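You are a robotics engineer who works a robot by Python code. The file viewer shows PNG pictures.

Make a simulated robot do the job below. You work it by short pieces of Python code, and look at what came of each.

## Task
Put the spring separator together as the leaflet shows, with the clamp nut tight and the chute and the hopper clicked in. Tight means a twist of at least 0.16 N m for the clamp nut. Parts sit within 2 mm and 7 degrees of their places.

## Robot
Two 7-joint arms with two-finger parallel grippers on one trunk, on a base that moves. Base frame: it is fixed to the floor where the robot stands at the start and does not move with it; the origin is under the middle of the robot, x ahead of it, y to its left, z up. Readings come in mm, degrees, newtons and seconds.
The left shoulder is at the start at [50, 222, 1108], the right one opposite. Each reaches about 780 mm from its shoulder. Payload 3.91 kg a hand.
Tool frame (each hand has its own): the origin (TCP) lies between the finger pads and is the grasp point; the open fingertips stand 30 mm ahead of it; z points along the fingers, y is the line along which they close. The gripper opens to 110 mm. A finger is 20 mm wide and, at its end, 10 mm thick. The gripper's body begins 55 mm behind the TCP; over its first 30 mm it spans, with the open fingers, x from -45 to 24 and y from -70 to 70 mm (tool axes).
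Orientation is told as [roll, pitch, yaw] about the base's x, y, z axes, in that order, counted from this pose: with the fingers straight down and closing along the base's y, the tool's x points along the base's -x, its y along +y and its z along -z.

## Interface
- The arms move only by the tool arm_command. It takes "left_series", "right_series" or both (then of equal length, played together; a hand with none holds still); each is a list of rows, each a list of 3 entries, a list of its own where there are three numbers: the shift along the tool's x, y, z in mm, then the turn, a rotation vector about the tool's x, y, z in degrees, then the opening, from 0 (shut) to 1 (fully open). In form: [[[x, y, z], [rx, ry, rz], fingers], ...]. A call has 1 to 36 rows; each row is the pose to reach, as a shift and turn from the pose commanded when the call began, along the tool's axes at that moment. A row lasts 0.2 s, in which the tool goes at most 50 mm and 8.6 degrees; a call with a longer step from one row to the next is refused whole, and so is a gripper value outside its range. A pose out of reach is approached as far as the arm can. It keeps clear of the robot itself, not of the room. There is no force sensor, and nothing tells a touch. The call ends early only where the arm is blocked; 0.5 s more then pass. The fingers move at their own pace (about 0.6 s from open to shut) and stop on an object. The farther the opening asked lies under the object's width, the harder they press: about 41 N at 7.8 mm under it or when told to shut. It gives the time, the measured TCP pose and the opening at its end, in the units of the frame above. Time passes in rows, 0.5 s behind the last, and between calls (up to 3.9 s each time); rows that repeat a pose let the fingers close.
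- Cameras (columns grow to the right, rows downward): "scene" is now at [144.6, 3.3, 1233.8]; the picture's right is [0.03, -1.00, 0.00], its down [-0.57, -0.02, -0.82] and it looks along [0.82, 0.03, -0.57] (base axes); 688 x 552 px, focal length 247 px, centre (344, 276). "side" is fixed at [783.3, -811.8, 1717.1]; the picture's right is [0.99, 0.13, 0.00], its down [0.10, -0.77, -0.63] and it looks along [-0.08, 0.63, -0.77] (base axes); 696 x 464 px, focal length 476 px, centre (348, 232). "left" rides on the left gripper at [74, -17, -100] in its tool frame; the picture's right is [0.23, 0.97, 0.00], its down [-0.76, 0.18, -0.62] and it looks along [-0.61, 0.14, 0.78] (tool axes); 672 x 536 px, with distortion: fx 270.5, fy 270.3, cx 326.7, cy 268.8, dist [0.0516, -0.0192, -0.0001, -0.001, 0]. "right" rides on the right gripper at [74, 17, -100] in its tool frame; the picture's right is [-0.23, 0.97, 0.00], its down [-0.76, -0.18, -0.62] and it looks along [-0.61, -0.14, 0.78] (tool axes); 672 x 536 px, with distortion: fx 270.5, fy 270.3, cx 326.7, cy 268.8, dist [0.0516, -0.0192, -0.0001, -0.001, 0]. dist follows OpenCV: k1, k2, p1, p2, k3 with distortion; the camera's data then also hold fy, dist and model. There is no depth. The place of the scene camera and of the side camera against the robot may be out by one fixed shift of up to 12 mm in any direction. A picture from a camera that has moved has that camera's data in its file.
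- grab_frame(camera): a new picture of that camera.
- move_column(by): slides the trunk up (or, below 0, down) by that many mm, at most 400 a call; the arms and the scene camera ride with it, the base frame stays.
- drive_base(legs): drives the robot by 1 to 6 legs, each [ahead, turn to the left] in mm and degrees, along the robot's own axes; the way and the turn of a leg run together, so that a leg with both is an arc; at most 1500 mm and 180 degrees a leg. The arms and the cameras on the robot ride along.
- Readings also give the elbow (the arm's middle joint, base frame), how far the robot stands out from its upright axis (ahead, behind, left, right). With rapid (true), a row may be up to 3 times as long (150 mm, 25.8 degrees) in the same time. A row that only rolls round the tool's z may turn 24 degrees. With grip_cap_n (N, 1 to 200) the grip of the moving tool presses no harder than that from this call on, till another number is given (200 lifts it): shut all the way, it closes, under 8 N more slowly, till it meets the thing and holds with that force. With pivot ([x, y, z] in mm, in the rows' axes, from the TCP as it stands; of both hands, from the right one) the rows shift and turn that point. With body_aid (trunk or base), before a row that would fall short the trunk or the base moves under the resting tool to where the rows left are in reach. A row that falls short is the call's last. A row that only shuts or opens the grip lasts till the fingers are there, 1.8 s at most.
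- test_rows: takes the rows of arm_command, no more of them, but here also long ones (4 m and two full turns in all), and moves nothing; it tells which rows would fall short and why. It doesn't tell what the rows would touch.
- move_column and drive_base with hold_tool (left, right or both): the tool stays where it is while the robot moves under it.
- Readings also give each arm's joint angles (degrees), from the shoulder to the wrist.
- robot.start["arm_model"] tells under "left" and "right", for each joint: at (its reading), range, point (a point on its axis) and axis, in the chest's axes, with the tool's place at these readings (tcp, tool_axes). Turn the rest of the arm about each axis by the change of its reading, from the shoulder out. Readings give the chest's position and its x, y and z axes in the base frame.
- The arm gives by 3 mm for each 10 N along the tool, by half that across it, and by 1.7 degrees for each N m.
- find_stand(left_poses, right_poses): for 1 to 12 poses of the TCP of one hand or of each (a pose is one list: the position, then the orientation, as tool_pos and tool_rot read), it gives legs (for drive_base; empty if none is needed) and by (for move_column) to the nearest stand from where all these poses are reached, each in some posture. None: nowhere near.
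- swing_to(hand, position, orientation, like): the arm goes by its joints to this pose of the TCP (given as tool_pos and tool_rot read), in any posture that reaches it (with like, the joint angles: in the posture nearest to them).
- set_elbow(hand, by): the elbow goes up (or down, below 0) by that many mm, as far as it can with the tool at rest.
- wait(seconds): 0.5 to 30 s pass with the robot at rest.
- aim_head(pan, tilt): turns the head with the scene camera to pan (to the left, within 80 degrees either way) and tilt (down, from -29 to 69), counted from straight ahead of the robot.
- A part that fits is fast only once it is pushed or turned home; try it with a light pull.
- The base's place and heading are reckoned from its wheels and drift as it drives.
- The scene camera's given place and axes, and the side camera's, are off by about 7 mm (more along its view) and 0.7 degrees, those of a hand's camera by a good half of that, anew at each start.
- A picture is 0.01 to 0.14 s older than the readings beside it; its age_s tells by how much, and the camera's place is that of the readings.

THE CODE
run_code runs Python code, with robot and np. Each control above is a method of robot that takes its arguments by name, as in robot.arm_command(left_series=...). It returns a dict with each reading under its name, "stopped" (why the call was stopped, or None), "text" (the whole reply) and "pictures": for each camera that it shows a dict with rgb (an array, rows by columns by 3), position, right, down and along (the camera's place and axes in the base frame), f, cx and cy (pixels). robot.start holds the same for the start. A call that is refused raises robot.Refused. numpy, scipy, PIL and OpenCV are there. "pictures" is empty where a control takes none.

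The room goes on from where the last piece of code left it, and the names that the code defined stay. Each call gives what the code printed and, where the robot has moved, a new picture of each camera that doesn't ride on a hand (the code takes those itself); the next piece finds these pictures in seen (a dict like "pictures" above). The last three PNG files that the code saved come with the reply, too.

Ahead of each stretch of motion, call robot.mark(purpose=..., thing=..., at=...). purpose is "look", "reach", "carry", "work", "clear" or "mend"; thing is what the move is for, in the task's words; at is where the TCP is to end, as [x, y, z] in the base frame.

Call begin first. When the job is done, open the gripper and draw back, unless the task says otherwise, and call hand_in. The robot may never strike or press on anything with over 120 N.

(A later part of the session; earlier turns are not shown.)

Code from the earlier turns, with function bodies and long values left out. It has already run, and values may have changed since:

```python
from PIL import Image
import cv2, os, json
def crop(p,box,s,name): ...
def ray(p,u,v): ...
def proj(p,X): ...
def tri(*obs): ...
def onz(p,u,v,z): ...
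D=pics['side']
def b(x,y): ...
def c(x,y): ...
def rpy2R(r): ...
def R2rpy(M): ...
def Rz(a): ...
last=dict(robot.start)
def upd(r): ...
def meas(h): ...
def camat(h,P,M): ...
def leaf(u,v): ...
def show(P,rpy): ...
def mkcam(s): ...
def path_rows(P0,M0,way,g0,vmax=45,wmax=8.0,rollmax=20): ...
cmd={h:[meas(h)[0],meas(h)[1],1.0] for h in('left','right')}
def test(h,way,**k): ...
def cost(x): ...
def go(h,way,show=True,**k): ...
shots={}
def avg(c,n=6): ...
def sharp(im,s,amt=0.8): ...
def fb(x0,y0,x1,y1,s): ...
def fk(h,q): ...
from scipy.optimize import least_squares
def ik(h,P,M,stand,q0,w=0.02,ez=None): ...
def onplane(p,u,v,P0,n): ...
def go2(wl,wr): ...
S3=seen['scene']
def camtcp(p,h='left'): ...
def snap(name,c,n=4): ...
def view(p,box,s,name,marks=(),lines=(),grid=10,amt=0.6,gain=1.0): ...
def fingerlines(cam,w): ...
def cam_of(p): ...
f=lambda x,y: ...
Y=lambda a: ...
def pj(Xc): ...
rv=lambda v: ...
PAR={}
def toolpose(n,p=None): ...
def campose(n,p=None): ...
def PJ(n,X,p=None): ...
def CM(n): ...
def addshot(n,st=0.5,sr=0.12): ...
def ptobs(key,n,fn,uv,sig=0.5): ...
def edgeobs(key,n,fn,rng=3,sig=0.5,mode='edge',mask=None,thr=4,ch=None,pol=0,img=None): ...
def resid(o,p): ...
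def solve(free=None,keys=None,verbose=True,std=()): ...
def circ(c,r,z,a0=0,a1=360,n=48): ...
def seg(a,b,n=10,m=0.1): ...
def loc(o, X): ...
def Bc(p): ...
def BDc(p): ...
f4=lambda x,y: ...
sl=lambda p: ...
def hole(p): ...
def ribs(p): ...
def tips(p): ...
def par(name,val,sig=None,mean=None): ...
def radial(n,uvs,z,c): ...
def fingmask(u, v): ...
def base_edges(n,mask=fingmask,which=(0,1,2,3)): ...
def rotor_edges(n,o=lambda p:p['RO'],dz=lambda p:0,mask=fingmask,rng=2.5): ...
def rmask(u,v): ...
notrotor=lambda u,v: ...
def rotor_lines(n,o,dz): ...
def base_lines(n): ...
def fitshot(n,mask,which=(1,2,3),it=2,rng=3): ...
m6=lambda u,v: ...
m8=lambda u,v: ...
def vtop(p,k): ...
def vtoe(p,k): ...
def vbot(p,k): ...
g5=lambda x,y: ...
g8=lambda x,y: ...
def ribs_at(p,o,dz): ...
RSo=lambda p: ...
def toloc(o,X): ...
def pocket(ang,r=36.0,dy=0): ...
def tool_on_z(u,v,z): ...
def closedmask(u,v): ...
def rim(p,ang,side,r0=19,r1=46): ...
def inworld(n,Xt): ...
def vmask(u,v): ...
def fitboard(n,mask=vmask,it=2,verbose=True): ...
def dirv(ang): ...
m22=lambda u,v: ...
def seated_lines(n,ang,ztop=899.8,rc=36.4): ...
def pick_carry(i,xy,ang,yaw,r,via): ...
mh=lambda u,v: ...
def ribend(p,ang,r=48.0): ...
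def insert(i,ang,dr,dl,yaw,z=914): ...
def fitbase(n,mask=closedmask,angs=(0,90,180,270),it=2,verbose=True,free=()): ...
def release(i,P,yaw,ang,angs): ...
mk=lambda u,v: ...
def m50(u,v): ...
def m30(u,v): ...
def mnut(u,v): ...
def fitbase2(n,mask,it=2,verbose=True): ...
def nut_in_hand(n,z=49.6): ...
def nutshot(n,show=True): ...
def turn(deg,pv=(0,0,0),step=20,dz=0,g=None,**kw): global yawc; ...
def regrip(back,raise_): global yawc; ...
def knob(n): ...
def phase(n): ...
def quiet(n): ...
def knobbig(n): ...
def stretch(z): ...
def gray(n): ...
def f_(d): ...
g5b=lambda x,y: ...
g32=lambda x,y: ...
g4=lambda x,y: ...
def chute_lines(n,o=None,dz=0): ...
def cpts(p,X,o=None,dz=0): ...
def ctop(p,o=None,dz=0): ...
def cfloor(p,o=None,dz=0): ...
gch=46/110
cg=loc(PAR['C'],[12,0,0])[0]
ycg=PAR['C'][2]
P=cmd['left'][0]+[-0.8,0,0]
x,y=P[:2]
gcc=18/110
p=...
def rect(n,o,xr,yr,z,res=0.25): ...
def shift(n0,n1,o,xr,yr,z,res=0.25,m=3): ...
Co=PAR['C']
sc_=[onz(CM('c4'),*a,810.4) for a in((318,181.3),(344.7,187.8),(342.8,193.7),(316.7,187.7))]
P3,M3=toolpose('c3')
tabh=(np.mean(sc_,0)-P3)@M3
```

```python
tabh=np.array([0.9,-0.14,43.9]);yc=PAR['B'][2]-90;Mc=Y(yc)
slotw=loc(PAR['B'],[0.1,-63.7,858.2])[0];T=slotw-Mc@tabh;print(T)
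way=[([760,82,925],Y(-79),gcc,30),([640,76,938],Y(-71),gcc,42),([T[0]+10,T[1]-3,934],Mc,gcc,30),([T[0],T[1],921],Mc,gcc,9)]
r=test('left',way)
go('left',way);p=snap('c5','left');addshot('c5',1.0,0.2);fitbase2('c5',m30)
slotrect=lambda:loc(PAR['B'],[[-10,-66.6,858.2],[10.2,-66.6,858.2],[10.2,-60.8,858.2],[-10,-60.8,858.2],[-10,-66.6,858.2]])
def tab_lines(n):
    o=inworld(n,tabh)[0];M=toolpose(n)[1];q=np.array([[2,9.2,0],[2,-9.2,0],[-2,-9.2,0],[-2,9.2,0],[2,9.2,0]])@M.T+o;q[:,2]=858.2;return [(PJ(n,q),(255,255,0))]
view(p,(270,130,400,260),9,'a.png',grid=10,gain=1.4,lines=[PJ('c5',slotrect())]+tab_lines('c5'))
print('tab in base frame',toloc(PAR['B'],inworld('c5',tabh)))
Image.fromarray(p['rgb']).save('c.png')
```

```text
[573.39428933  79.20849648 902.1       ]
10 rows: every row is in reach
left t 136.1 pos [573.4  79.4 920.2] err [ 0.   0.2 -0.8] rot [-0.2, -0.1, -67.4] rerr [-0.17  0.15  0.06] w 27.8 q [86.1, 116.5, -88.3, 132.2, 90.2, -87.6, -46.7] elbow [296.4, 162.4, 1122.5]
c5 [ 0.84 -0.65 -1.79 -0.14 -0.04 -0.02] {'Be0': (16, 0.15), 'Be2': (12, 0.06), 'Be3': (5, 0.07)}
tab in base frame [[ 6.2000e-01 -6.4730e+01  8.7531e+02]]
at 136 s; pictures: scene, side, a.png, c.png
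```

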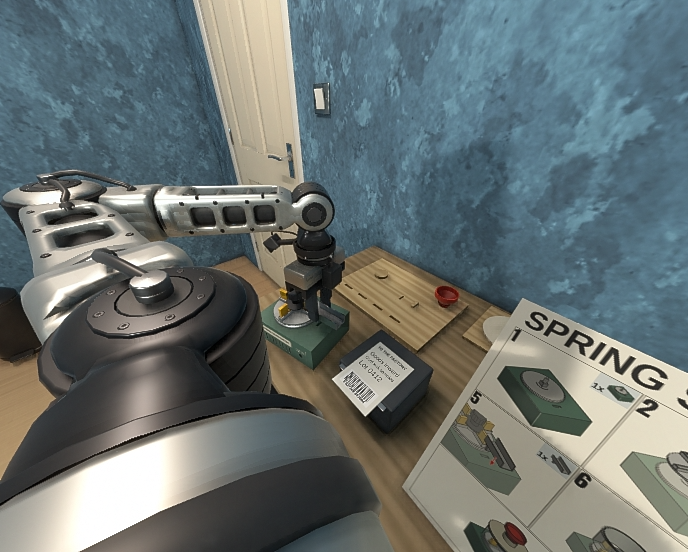

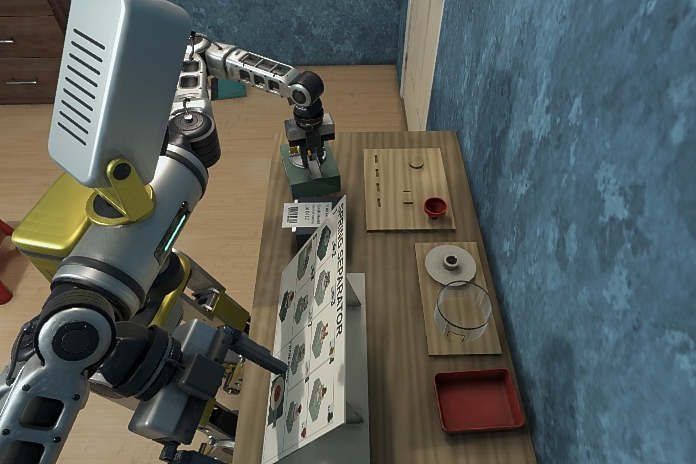

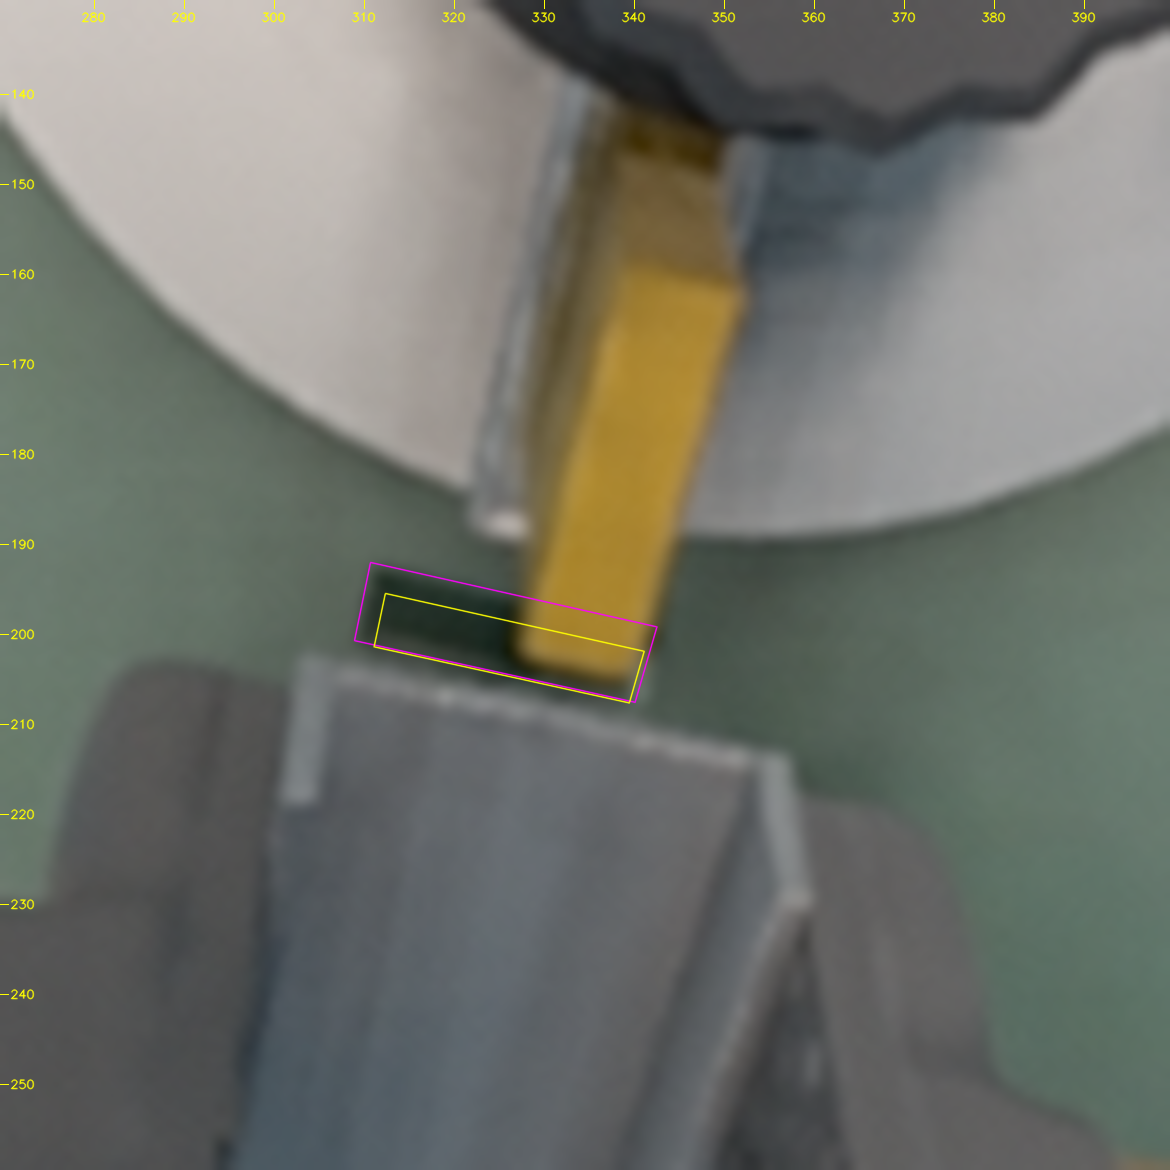

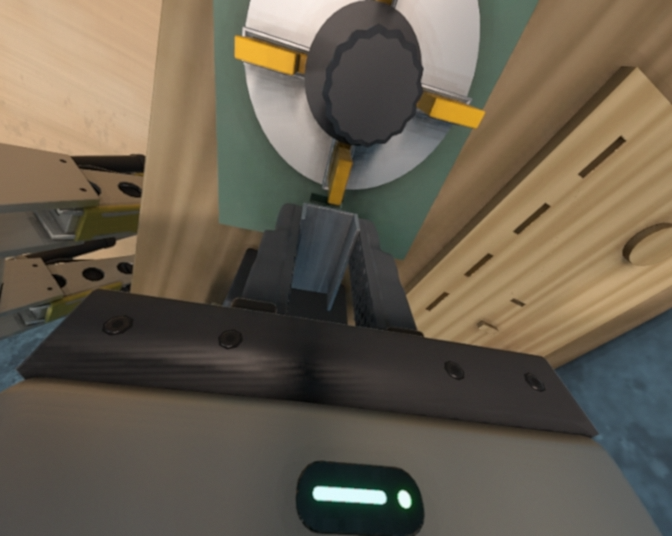

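```python
P=cmd['left'][0]+Rz(PAR['B'][2])@[-0.45,0.85,0];x,y=P[:2]
robot.mark(purpose='work',thing='chute',at=[x,y,902])
go('left',[([x,y,913],Mc,gcc,4),([x,y,901],Mc,gcc,3)])
def chuteshot(n):
    p=snap(n,'left');addshot(n,1.5,0.25);fitbase2(n,m30)
    print('tab in base frame',toloc(PAR['B'],inworld(n,tabh)))
    return view(p,(280,160,380,320),7,None,grid=10,gain=1.3)
Image.fromarray(np.hstack([view(shots['c5'],(280,160,380,320),7,None,grid=10,gain=1.3),chuteshot('c6')])).save('a.png')
```

```text
left t 137.8 pos [572.9  79.9 904. ] err [0.2 0.1 3. ] rot [-0.1, -0.1, -67.4] rerr [-0.13  0.05  0.06] w 27.8 q [84.5, 116.4, -91.3, 131.8, 87.8, -83.9, -46.8] elbow [296.8, 159.4, 1124.9]
c6 [ 1.12 -0.04  1.21 -0.04 -0.04  0.01] {'Be0': (16, 0.1), 'Be2': (8, 0.07), 'Be3': (5, 0.11)}
tab in base frame [[ 6.900e-01 -6.336e+01  8.583e+02]]
at 138 s; pictures: scene, side, a.png
```

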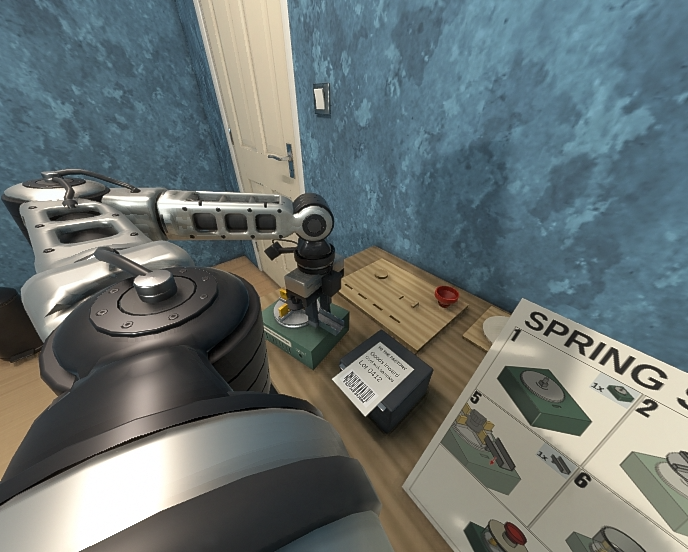

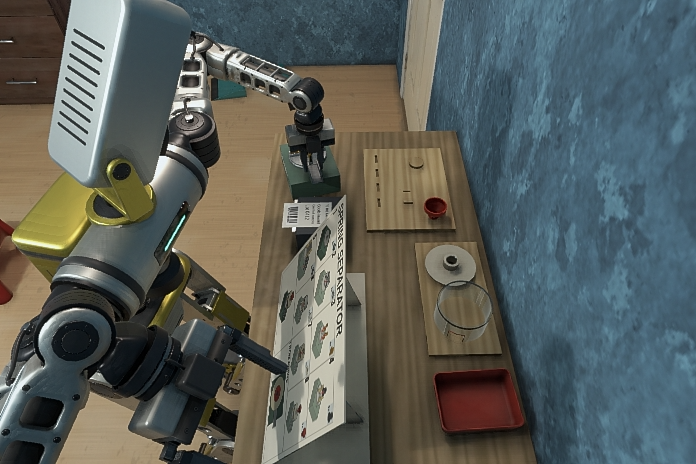

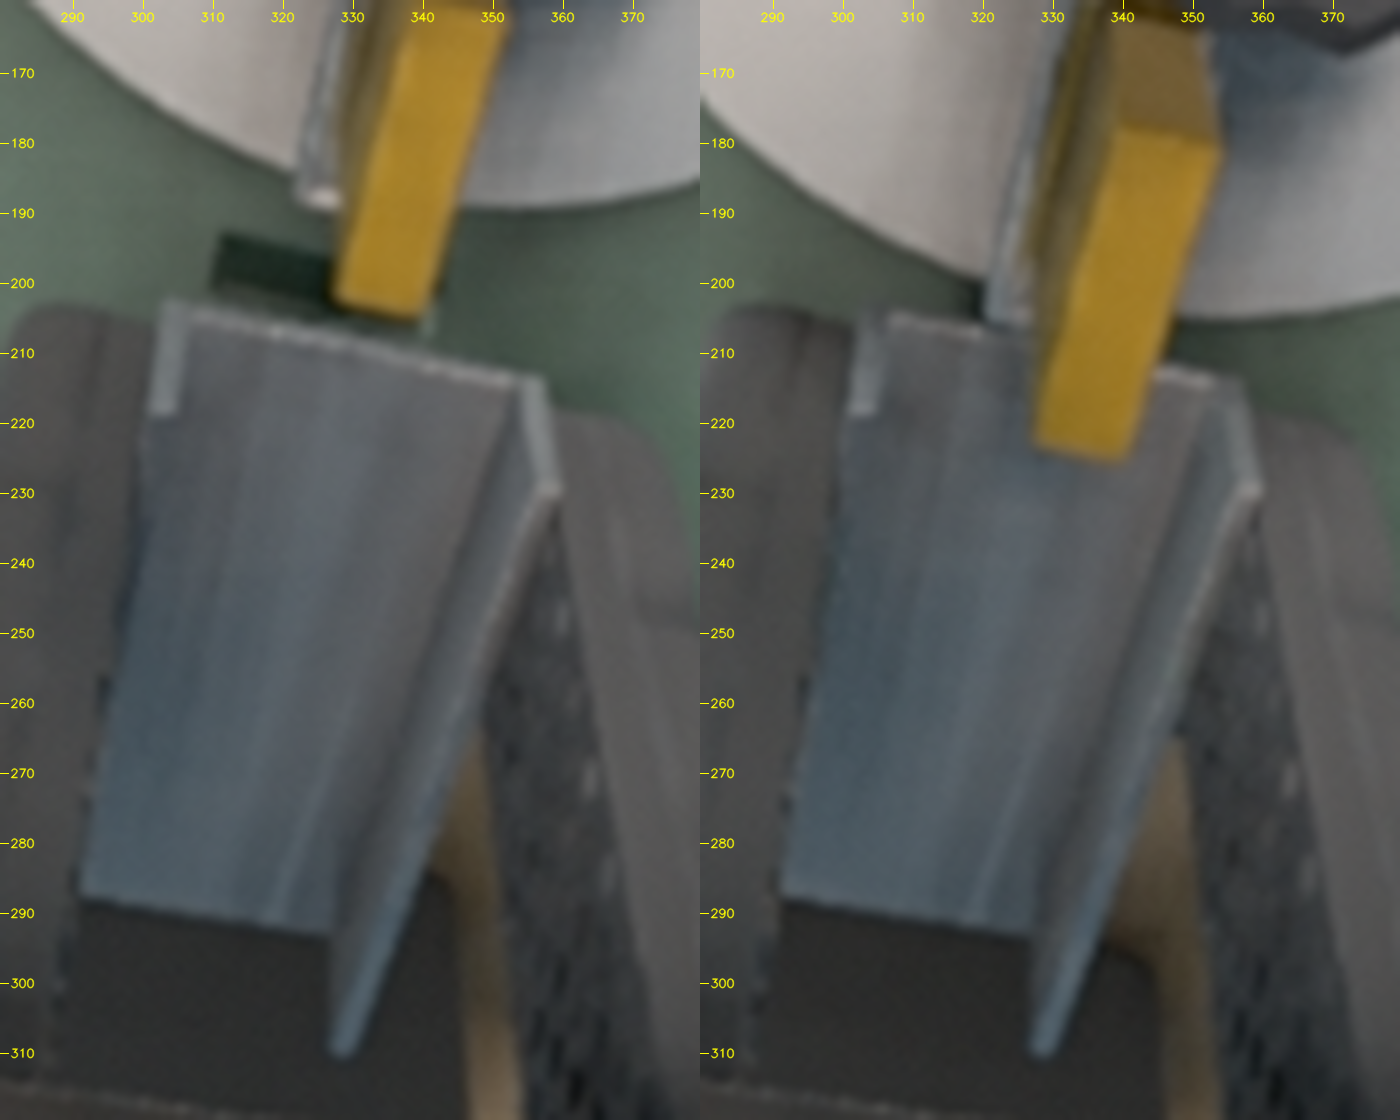

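```python
go('left',[([x,y,894],Mc,gcc,2.4)])
Image.fromarray(np.hstack([view(shots['c6'],(280,160,380,320),7,None,grid=10,gain=1.3),chuteshot('c7')])).save('a.png')
```

```text
left t 138.6 pos [572.   79.2 898.2] err [-0.7 -0.6  4.2] rot [-0.1, 0.2, -67.4] rerr [0.15 0.17 0.06] w 27.8 q [83.9, 116.3, -92.2, 131.9, 86.8, -82.7, -46.6] elbow [300.3, 161.4, 1126.9]
c7 [ 1.09  0.06  2.72 -0.03 -0.05  0.07] {'Be0': (15, 0.09), 'Be3': (5, 0.11), 'Be2': (7, 0.06)}
tab in base frame [[ 7.1000e-01 -6.3250e+01  8.5282e+02]]
at 139 s; pictures: scene, side, a.png
```

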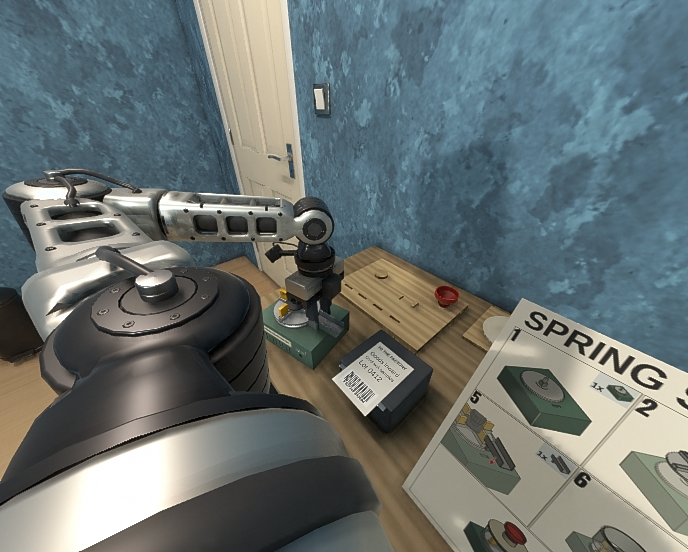

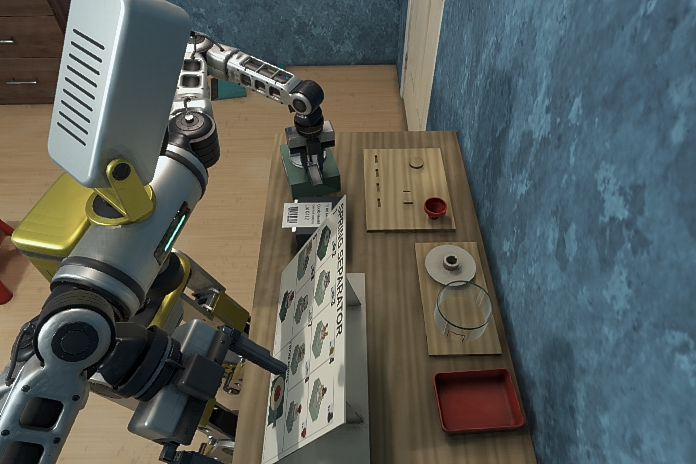

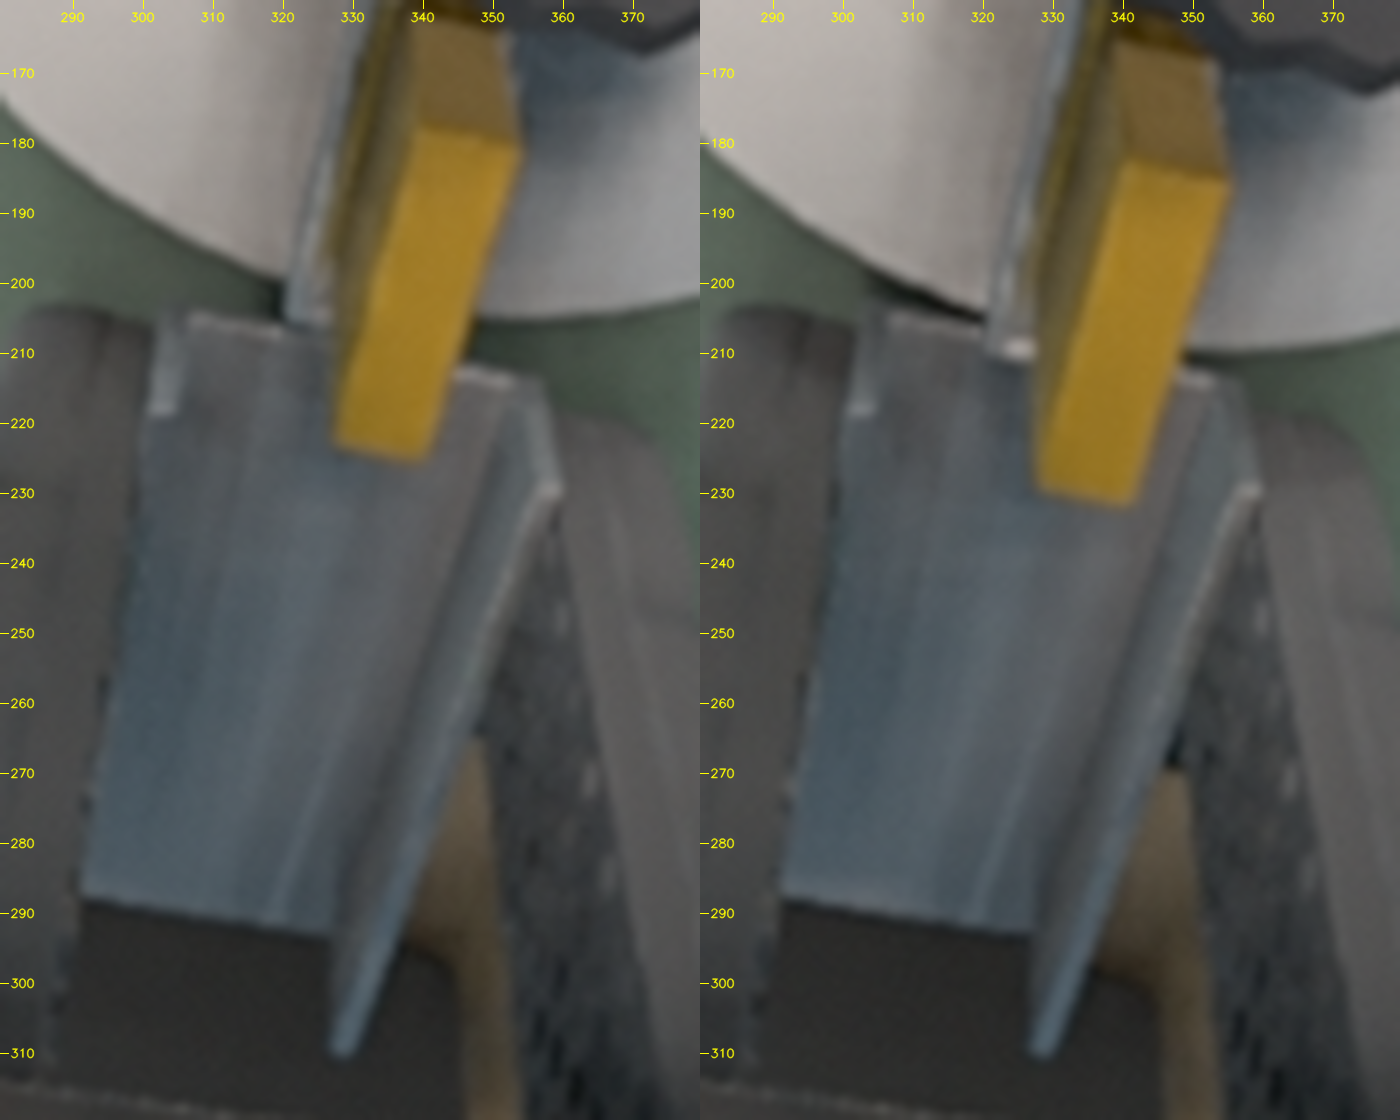

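```python
go('left',[([x,y,889],Mc,gcc,2.5)])
Image.fromarray(np.hstack([view(shots['c7'],(280,160,380,320),7,None,grid=10,gain=1.3),chuteshot('c8')])).save('a.png')
```

```text
left t 139.3 pos [571.9  79.  898.1] err [-0.8 -0.8  9.1] rot [0.2, 0.3, -67.4] rerr [ 0.35 -0.07  0.06] w 27.8 q [83.7, 116.2, -92.2, 131.8, 86.6, -82.4, -46.5] elbow [299.2, 163.9, 1129.4]
c8 [-1.13 -0.48  0.44  0.01  0.04  0.07] {'Be0': (11, 0.05)}
tab in base frame [[ -1.6  -62.84 845.54]]
at 139 s; pictures: scene, side, a.png
```

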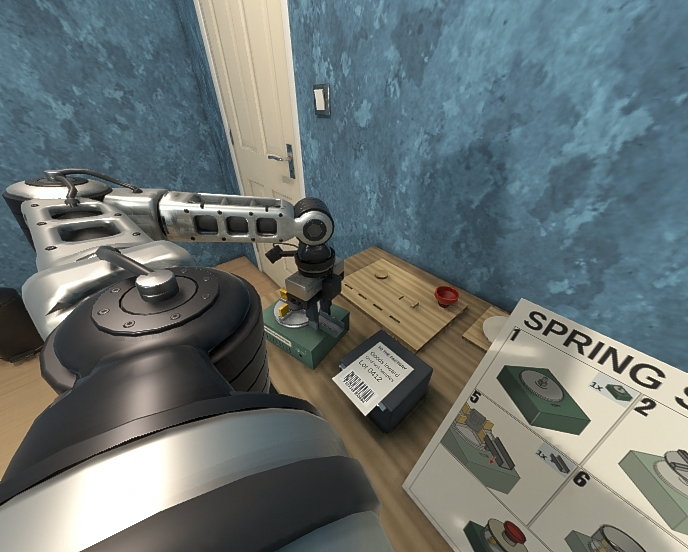

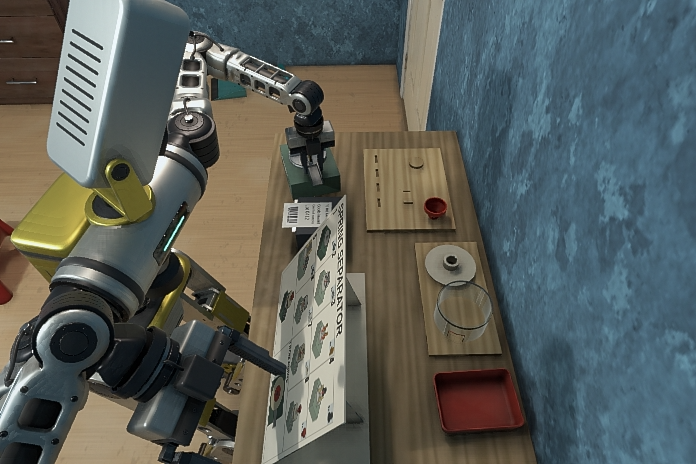

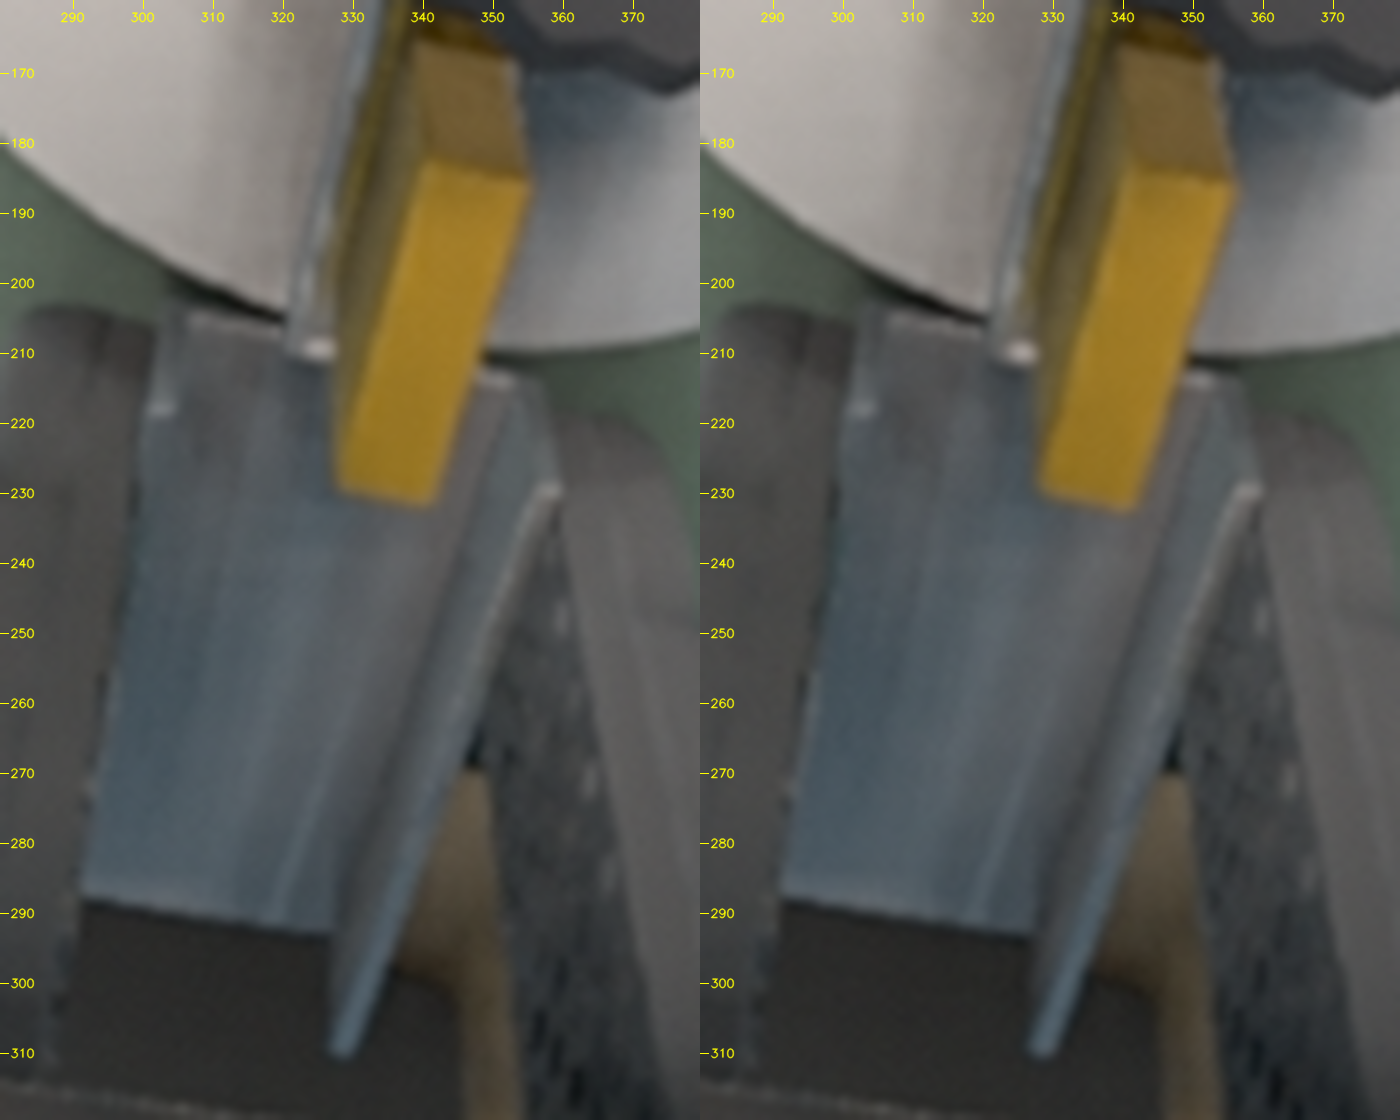

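```python
go('left',[([x,y,900.3],Mc,gcc,4)])
p=snap('c9','left');addshot('c9',2.5,0.25);PAR['d_c9'][:]=PAR['d_c7'];PAR['d_c9'][2]=-3.3;fitbase2('c9',m30)
print('tab in base frame',toloc(PAR['B'],inworld('c9',tabh)))
Image.fromarray(np.hstack([view(shots[n],(280,160,380,320),7,None,grid=10,gain=1.3) for n in('c7','c9')])).save('a.png')
```

```text
left t 140.2 pos [572.   79.2 898.2] err [-0.7 -0.6 -2.1] rot [-0.2, 0.1, -67.4] rerr [0.02 0.22 0.06] w 27.8 q [83.5, 116.5, -91.7, 132.2, 87.0, -82.7, -46.5] elbow [297.1, 161.7, 1128.2]
c9 [ 1.13  0.22 -3.93 -0.02 -0.01  0.  ] {'Be0': (16, 0.11), 'Be2': (7, 0.04), 'Be3': (5, 0.06)}
tab in base frame [[ 7.8000e-01 -6.3100e+01  8.5247e+02]]
at 140 s; pictures: scene, side, a.png
```

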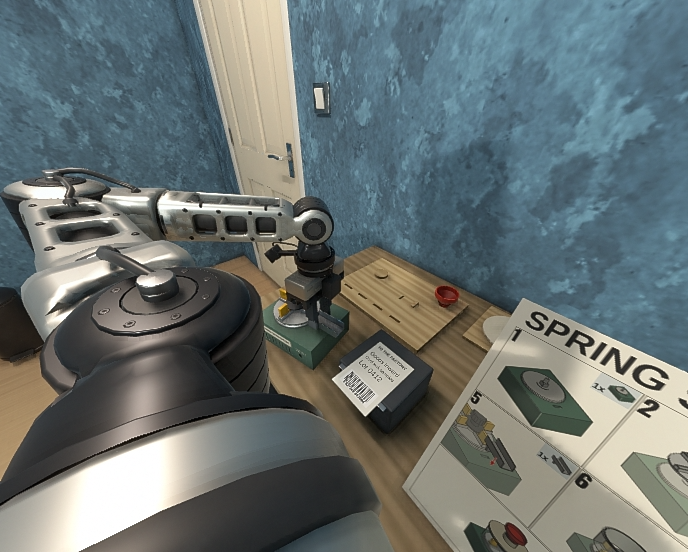

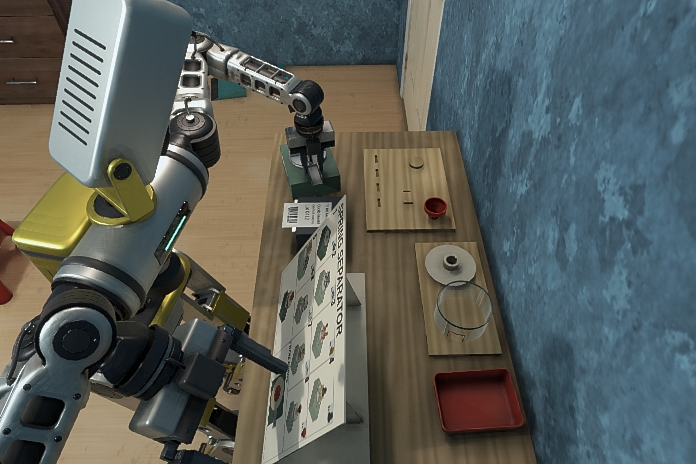

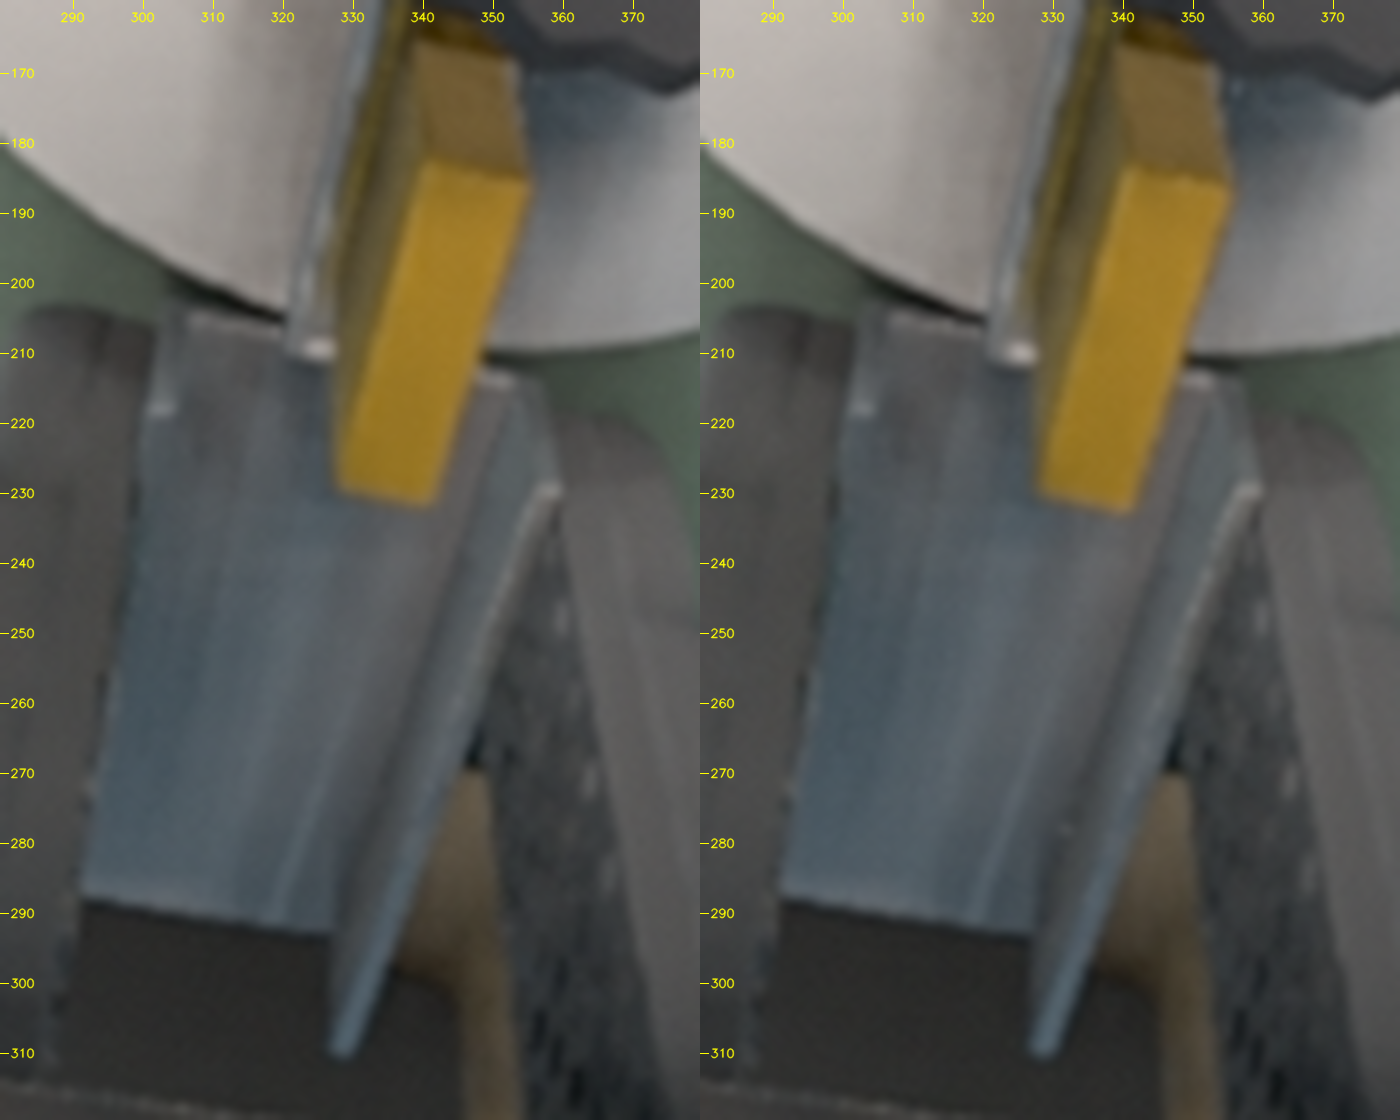

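```python
robot.mark(purpose='clear',thing='chute',at=[x+8,y-6,945])
go('left',[([x,y,898.5],Mc,gcc),([x,y,898.5],Mc,gch),([x,y,925],Mc,gch,14),([x+10,y-6,945],Y(-70),gch,25)])
p=snap('c10','left');addshot('c10',1,0.2);fitbase2('c10',m50)
view(p,(220,0,460,320),4,'c.png',grid=20,gain=1.2)
sd_=avg('side',8);Dn=dict(D);Dn['img']=sd_
view(Dn,(405,232,510,362),9,'a.png',grid=10,amt=0.8)
view(Dn,(272,130,465,240),7,'b.png',grid=10,amt=0.8)
```

```text
left t 141.9 pos [583.   73.6 945.4] err [ 0.3 -0.2  0.4] rot [0.0, 0.1, -69.9] rerr [0.09 0.03 0.1 ] w 45.8 q [87.6, 114.2, -83.8, 131.8, 93.3, -92.3, -47.3] elbow [306.7, 163.0, 1123.3]
c10 [ 0.85 -0.51 -0.97 -0.01 -0.12 -0.05] {'Be0': (15, 0.12), 'Be2': (14, 0.08), 'Be3': (8, 0.11)}
at 142 s; pictures: scene, side, c.png, a.png, b.png
```

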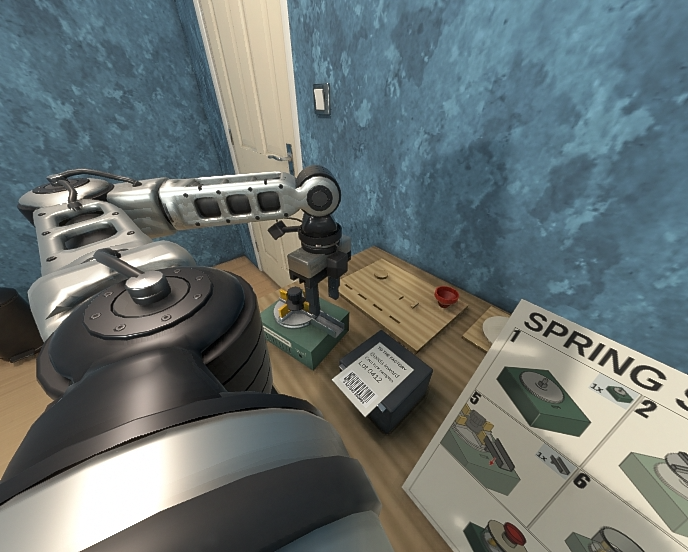

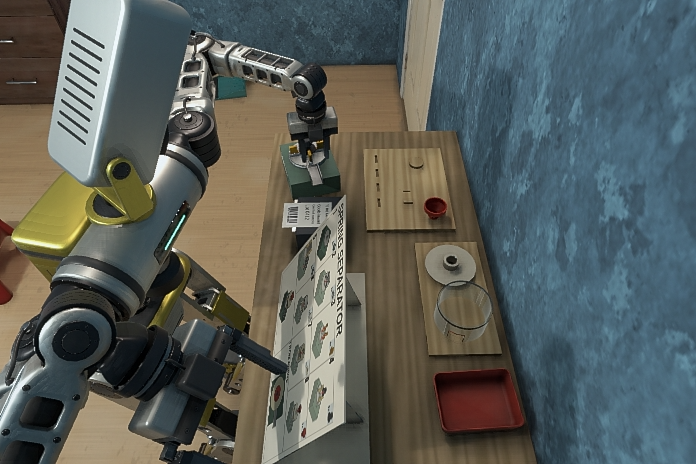

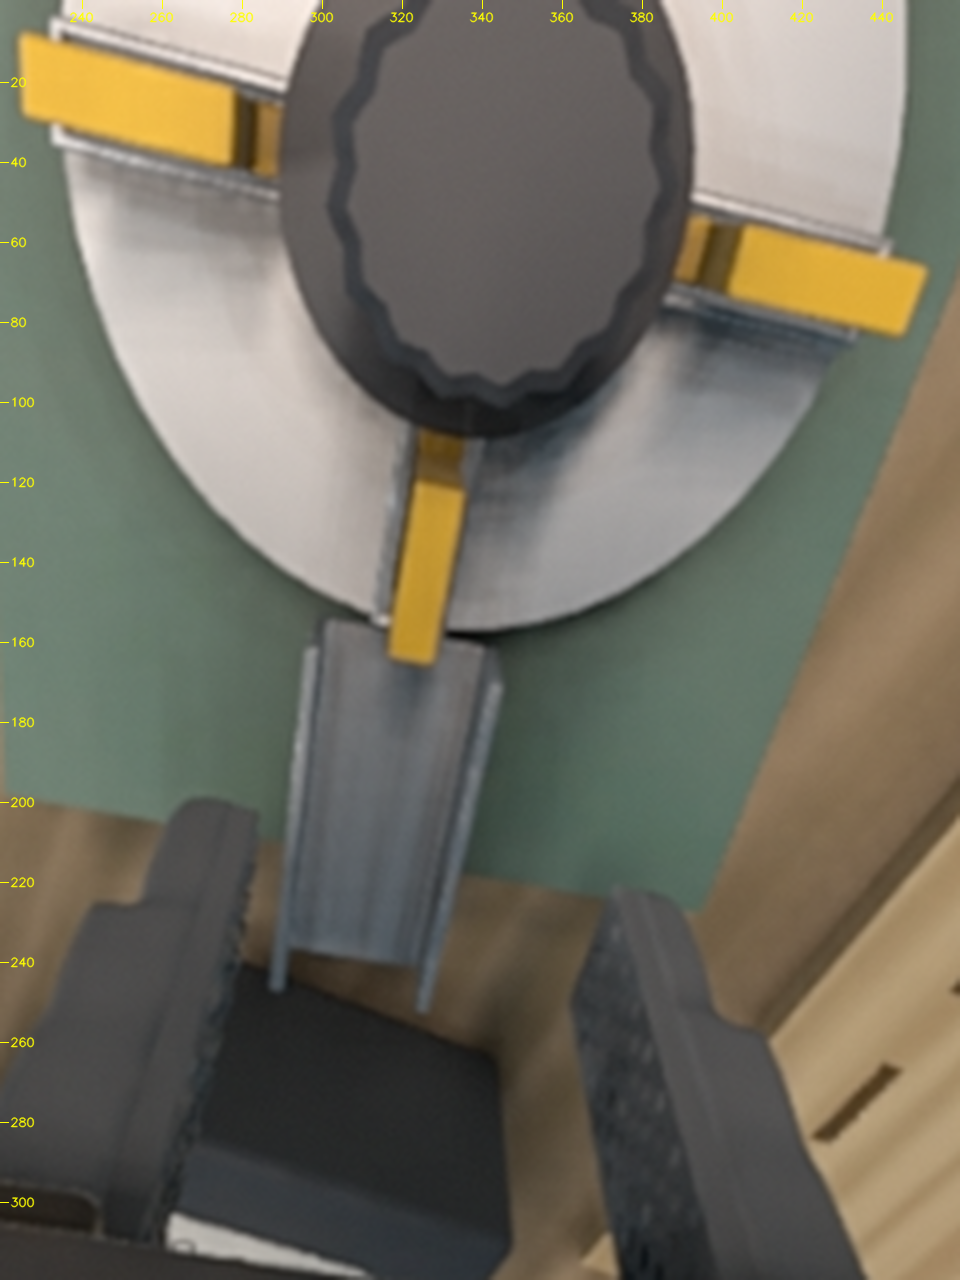

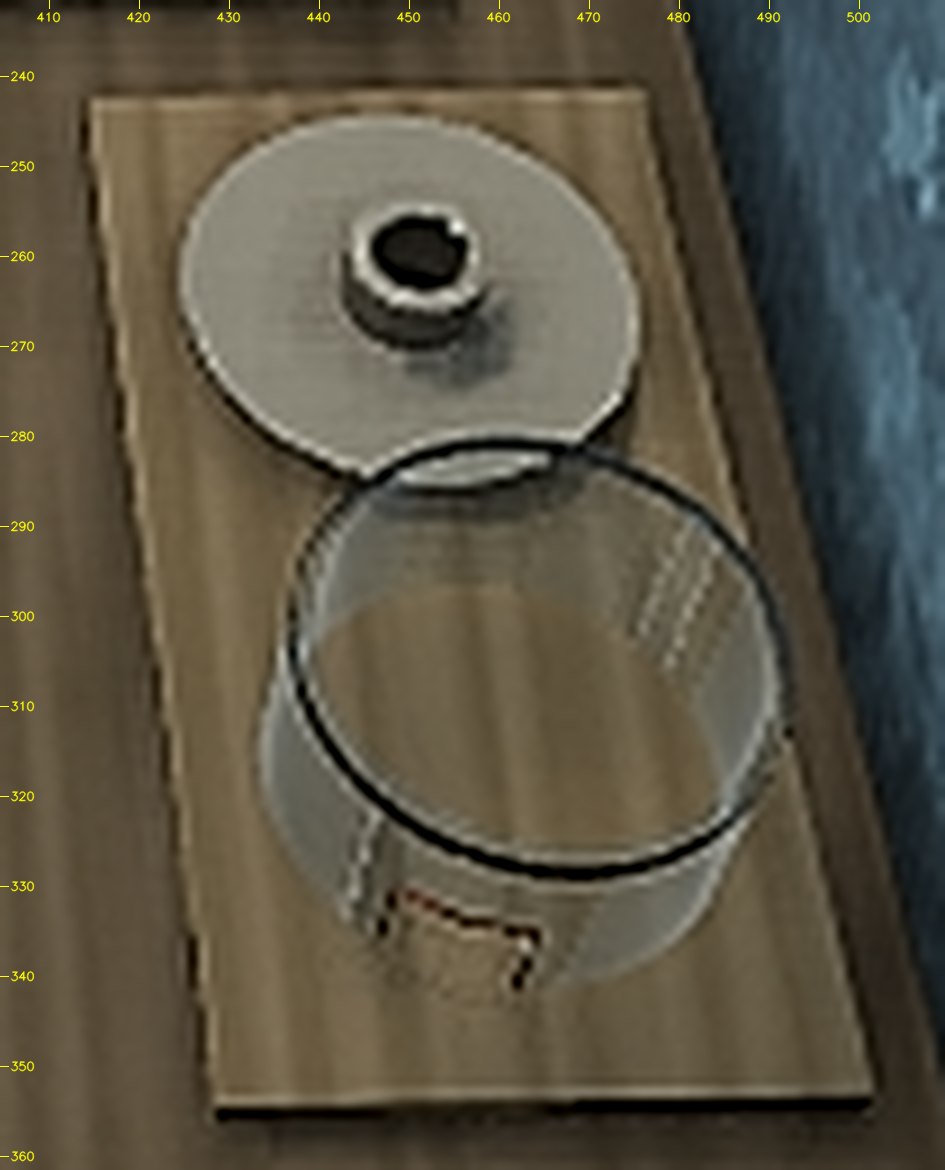

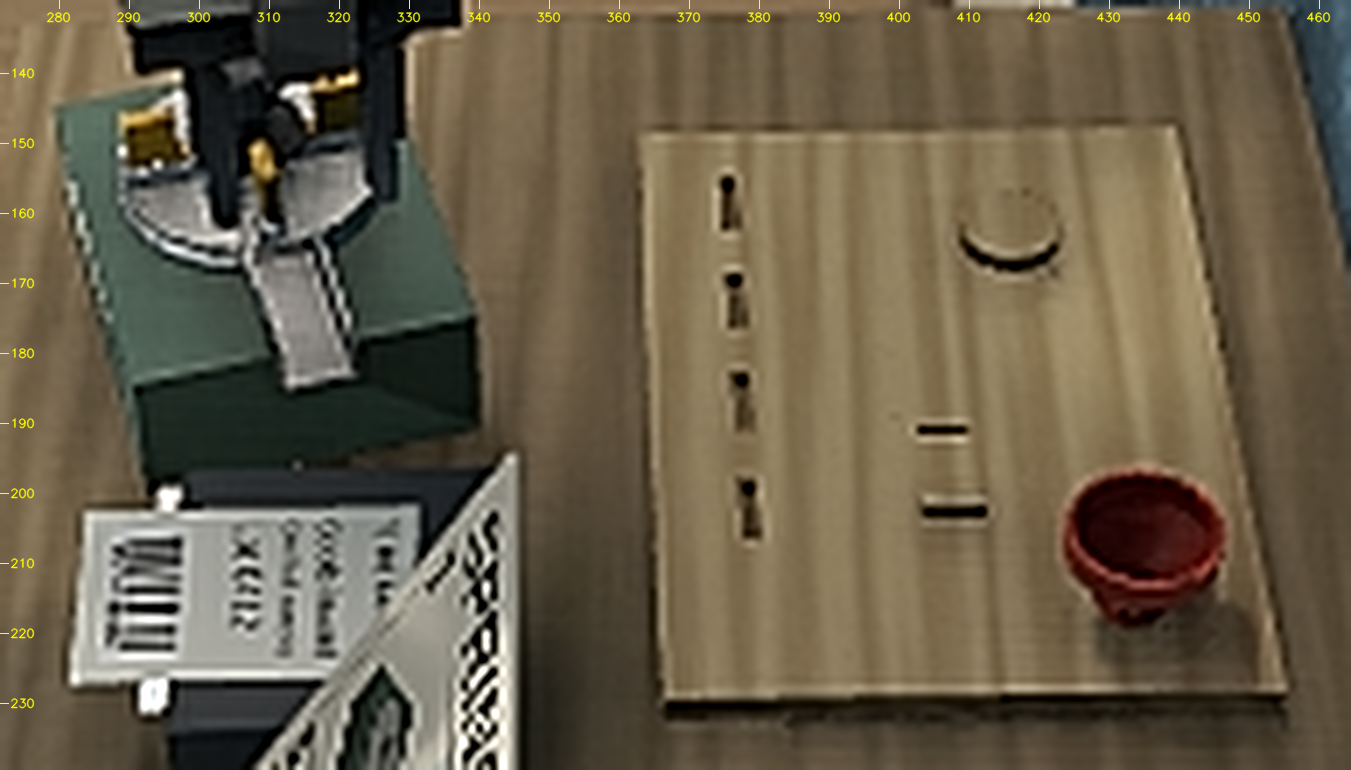

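```python
g7=lambda x,y:(272+(x+.5)/7-.5,130+(y+.5)/7-.5);g9=lambda x,y:(405+(x+.5)/9-.5,232+(y+.5)/9-.5)
Wp=np.vstack([BDc(PAR),Bc(PAR)[[0,1,3]]]);Up=np.array([g7(638,133),g7(1176,124),g7(1288,691),g7(663,700),g7(134,386),g7(54,106),g7(476,316)])
def sidecam(x):
    c=dict(D);c['position']=np.array(D['position'])+x[:3];Rr=rv(x[3:6])
    for k_ in('right','down','along'): c[k_]=Rr@np.array(D[k_])
    return c
s=least_squares(lambda x:np.r_[(proj(sidecam(x),Wp)-Up).ravel()/0.4,x[:3]/8,x[3:]/0.6],np.zeros(6));DC=sidecam(s.x);print(s.x.round(2),(proj(DC,Wp)-Up).round(1).tolist())
print('board2 corner',tri((DC,*g9(90,99)),(CM('n1'),*g32(201,117))))
zb2=803.5
print('board2',[onz(DC,*g9(*a),zb2) for a in((90,99),(646,89),(872,1096),(215,1108))])
def circfit(P):
    P=np.array(P)[:,:2];A=np.c_[2*P,np.ones(len(P))];c=np.linalg.lstsq(A,(P**2).sum(1),rcond=None)[0];r=np.sqrt(c[2]+c[0]**2+c[1]**2);return c[:2].round(1),round(r,1)
bot=[(260,755),(290,850),(345,915),(580,982),(660,955),(715,880)];top=[(292,640),(345,500),(500,441),(690,500),(786,690),(720,825),(580,875),(420,830),(320,740)]
print('bottom',circfit([onz(DC,*g9(*a),zb2) for a in bot]))
for z in(865,872,880): print(z,circfit([onz(DC,*g9(*a),z) for a in top]))
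print('notch feet',[onz(DC,*g9(*a),zb2) for a in((378,945),(514,995))])
for z in(812,816): print('lid',z,circfit([onz(DC,*g9(*a),z) for a in((180,280),(230,160),(380,115),(560,180),(640,330),(600,420),(230,400),(420,485))]))
for z in(830,836): print('collar',z,circfit([onz(DC,*g9(*a),z) for a in((352,255),(415,203),(482,258),(420,310))]))
print('leaflet corner',tri((DC,*g7(513,453)),(S3,437.5,198.5)),'other',tri((DC,345,422),(S3,611,194)))
print('wall',onz(DC,*g9(680,0),795),onz(DC,*g9(945,1100),795))
```

```text
[-0.46  7.09  1.21 -0.14  0.3  -0.42] [[-0.0, -0.1], [0.1, 0.4], [-0.0, -0.2], [-0.2, -0.5], [-0.3, 0.2], [-0.1, -0.2], [0.6, 0.5]]
board2 corner (array([848.5, -80.1, 804.5]), [0.6, 0.6])
board2 [array([849.1, -79. , 803.5]), array([998.3, -57.2, 803.5]), array([1036.8, -345.9,  803.5]), array([ 888.4, -367.3,  803.5])]
bottom (array([ 953.7, -272.7]), np.float64(55.9))
865 (array([ 952.3, -275.2]), np.float64(56.6))
872 (array([ 950.9, -279.5]), np.float64(56.2))
880 (array([ 949.3, -284.5]), np.float64(55.7))
notch feet [array([ 925.4, -321.8,  803.5]), array([ 956.5, -330.7,  803.5])]
lid 812 (array([ 932. , -139.7]), np.float64(58.8))
lid 816 (array([ 931.4, -142.7]), np.float64(58.5))
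collar 830 (array([ 931.8, -140.7]), np.float64(16.7))
collar 836 (array([ 930.8, -145.2]), np.float64(16.6))
leaflet corner (array([ 694.5, -185.4, 1063.6]), [0.3, 0.3]) other (array([ 748.5, -602.4, 1061.5]), [1.3, 1.3])
wall [1011.   -17.3  795. ] [1055.7 -340.6  795. ]
at 142 s; pictures: none, as the robot has not moved
```

```python
LC=np.array([694.5,-185.4,1063.6]);LE=[LC+(np.array([550,-205,797])-LC)*t for t in np.linspace(0,1,12)]+[LC+(np.array([748.5,-602,1062])-LC)*t for t in np.linspace(0,.5,12)]
def clearance():
    pp=fk('left',last['left_joint angles'])[2]@np.array(last['chest axes']).T+last['chest position']
    pts=np.vstack([seg(pp[1],pp[3],15,0),seg(pp[3],pp[5],15,0)])
    return round(float(min(np.linalg.norm(pts-e,axis=1).min() for e in LE)),1)
gd=30/110
w1=[([700,45,955],Y(-45),gd),([800,-20,955],Y(-15),gd),([880,-95,945],Y(5),gd)]
w2=[([915,-200,935],Y(25),gd,35)]
w3=[([927,-226,905],Y(30),gd,20),([927,-226,870],Y(30),gd,20),([927,-226,940],Y(30),gd,20)]
r=test('left',w1+w2+w3)
robot.mark(purpose='reach',thing='drum',at=[927,-226,872])
go('left',w1);print('clear',clearance());p=snap('d1','left');addshot('d1',0.8,0.15)
view(p,(60,0,600,345),2.7,'a.png',grid=20,gain=1.2)
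```

```text
24 rows: every row is in reach
left t 144.5 pos [880.6 -94.8 944.4] err [ 0.6  0.2 -0.6] rot [0.3, 0.5, 5.4] rerr [0.25 0.53 0.4 ] w 29.9 q [86.6, 43.6, -80.7, 72.9, 85.7, -96.5, 39.2] elbow [631.7, 46.8, 1104.5]
clear 228.6
at 144 s; pictures: scene, side, a.png
```

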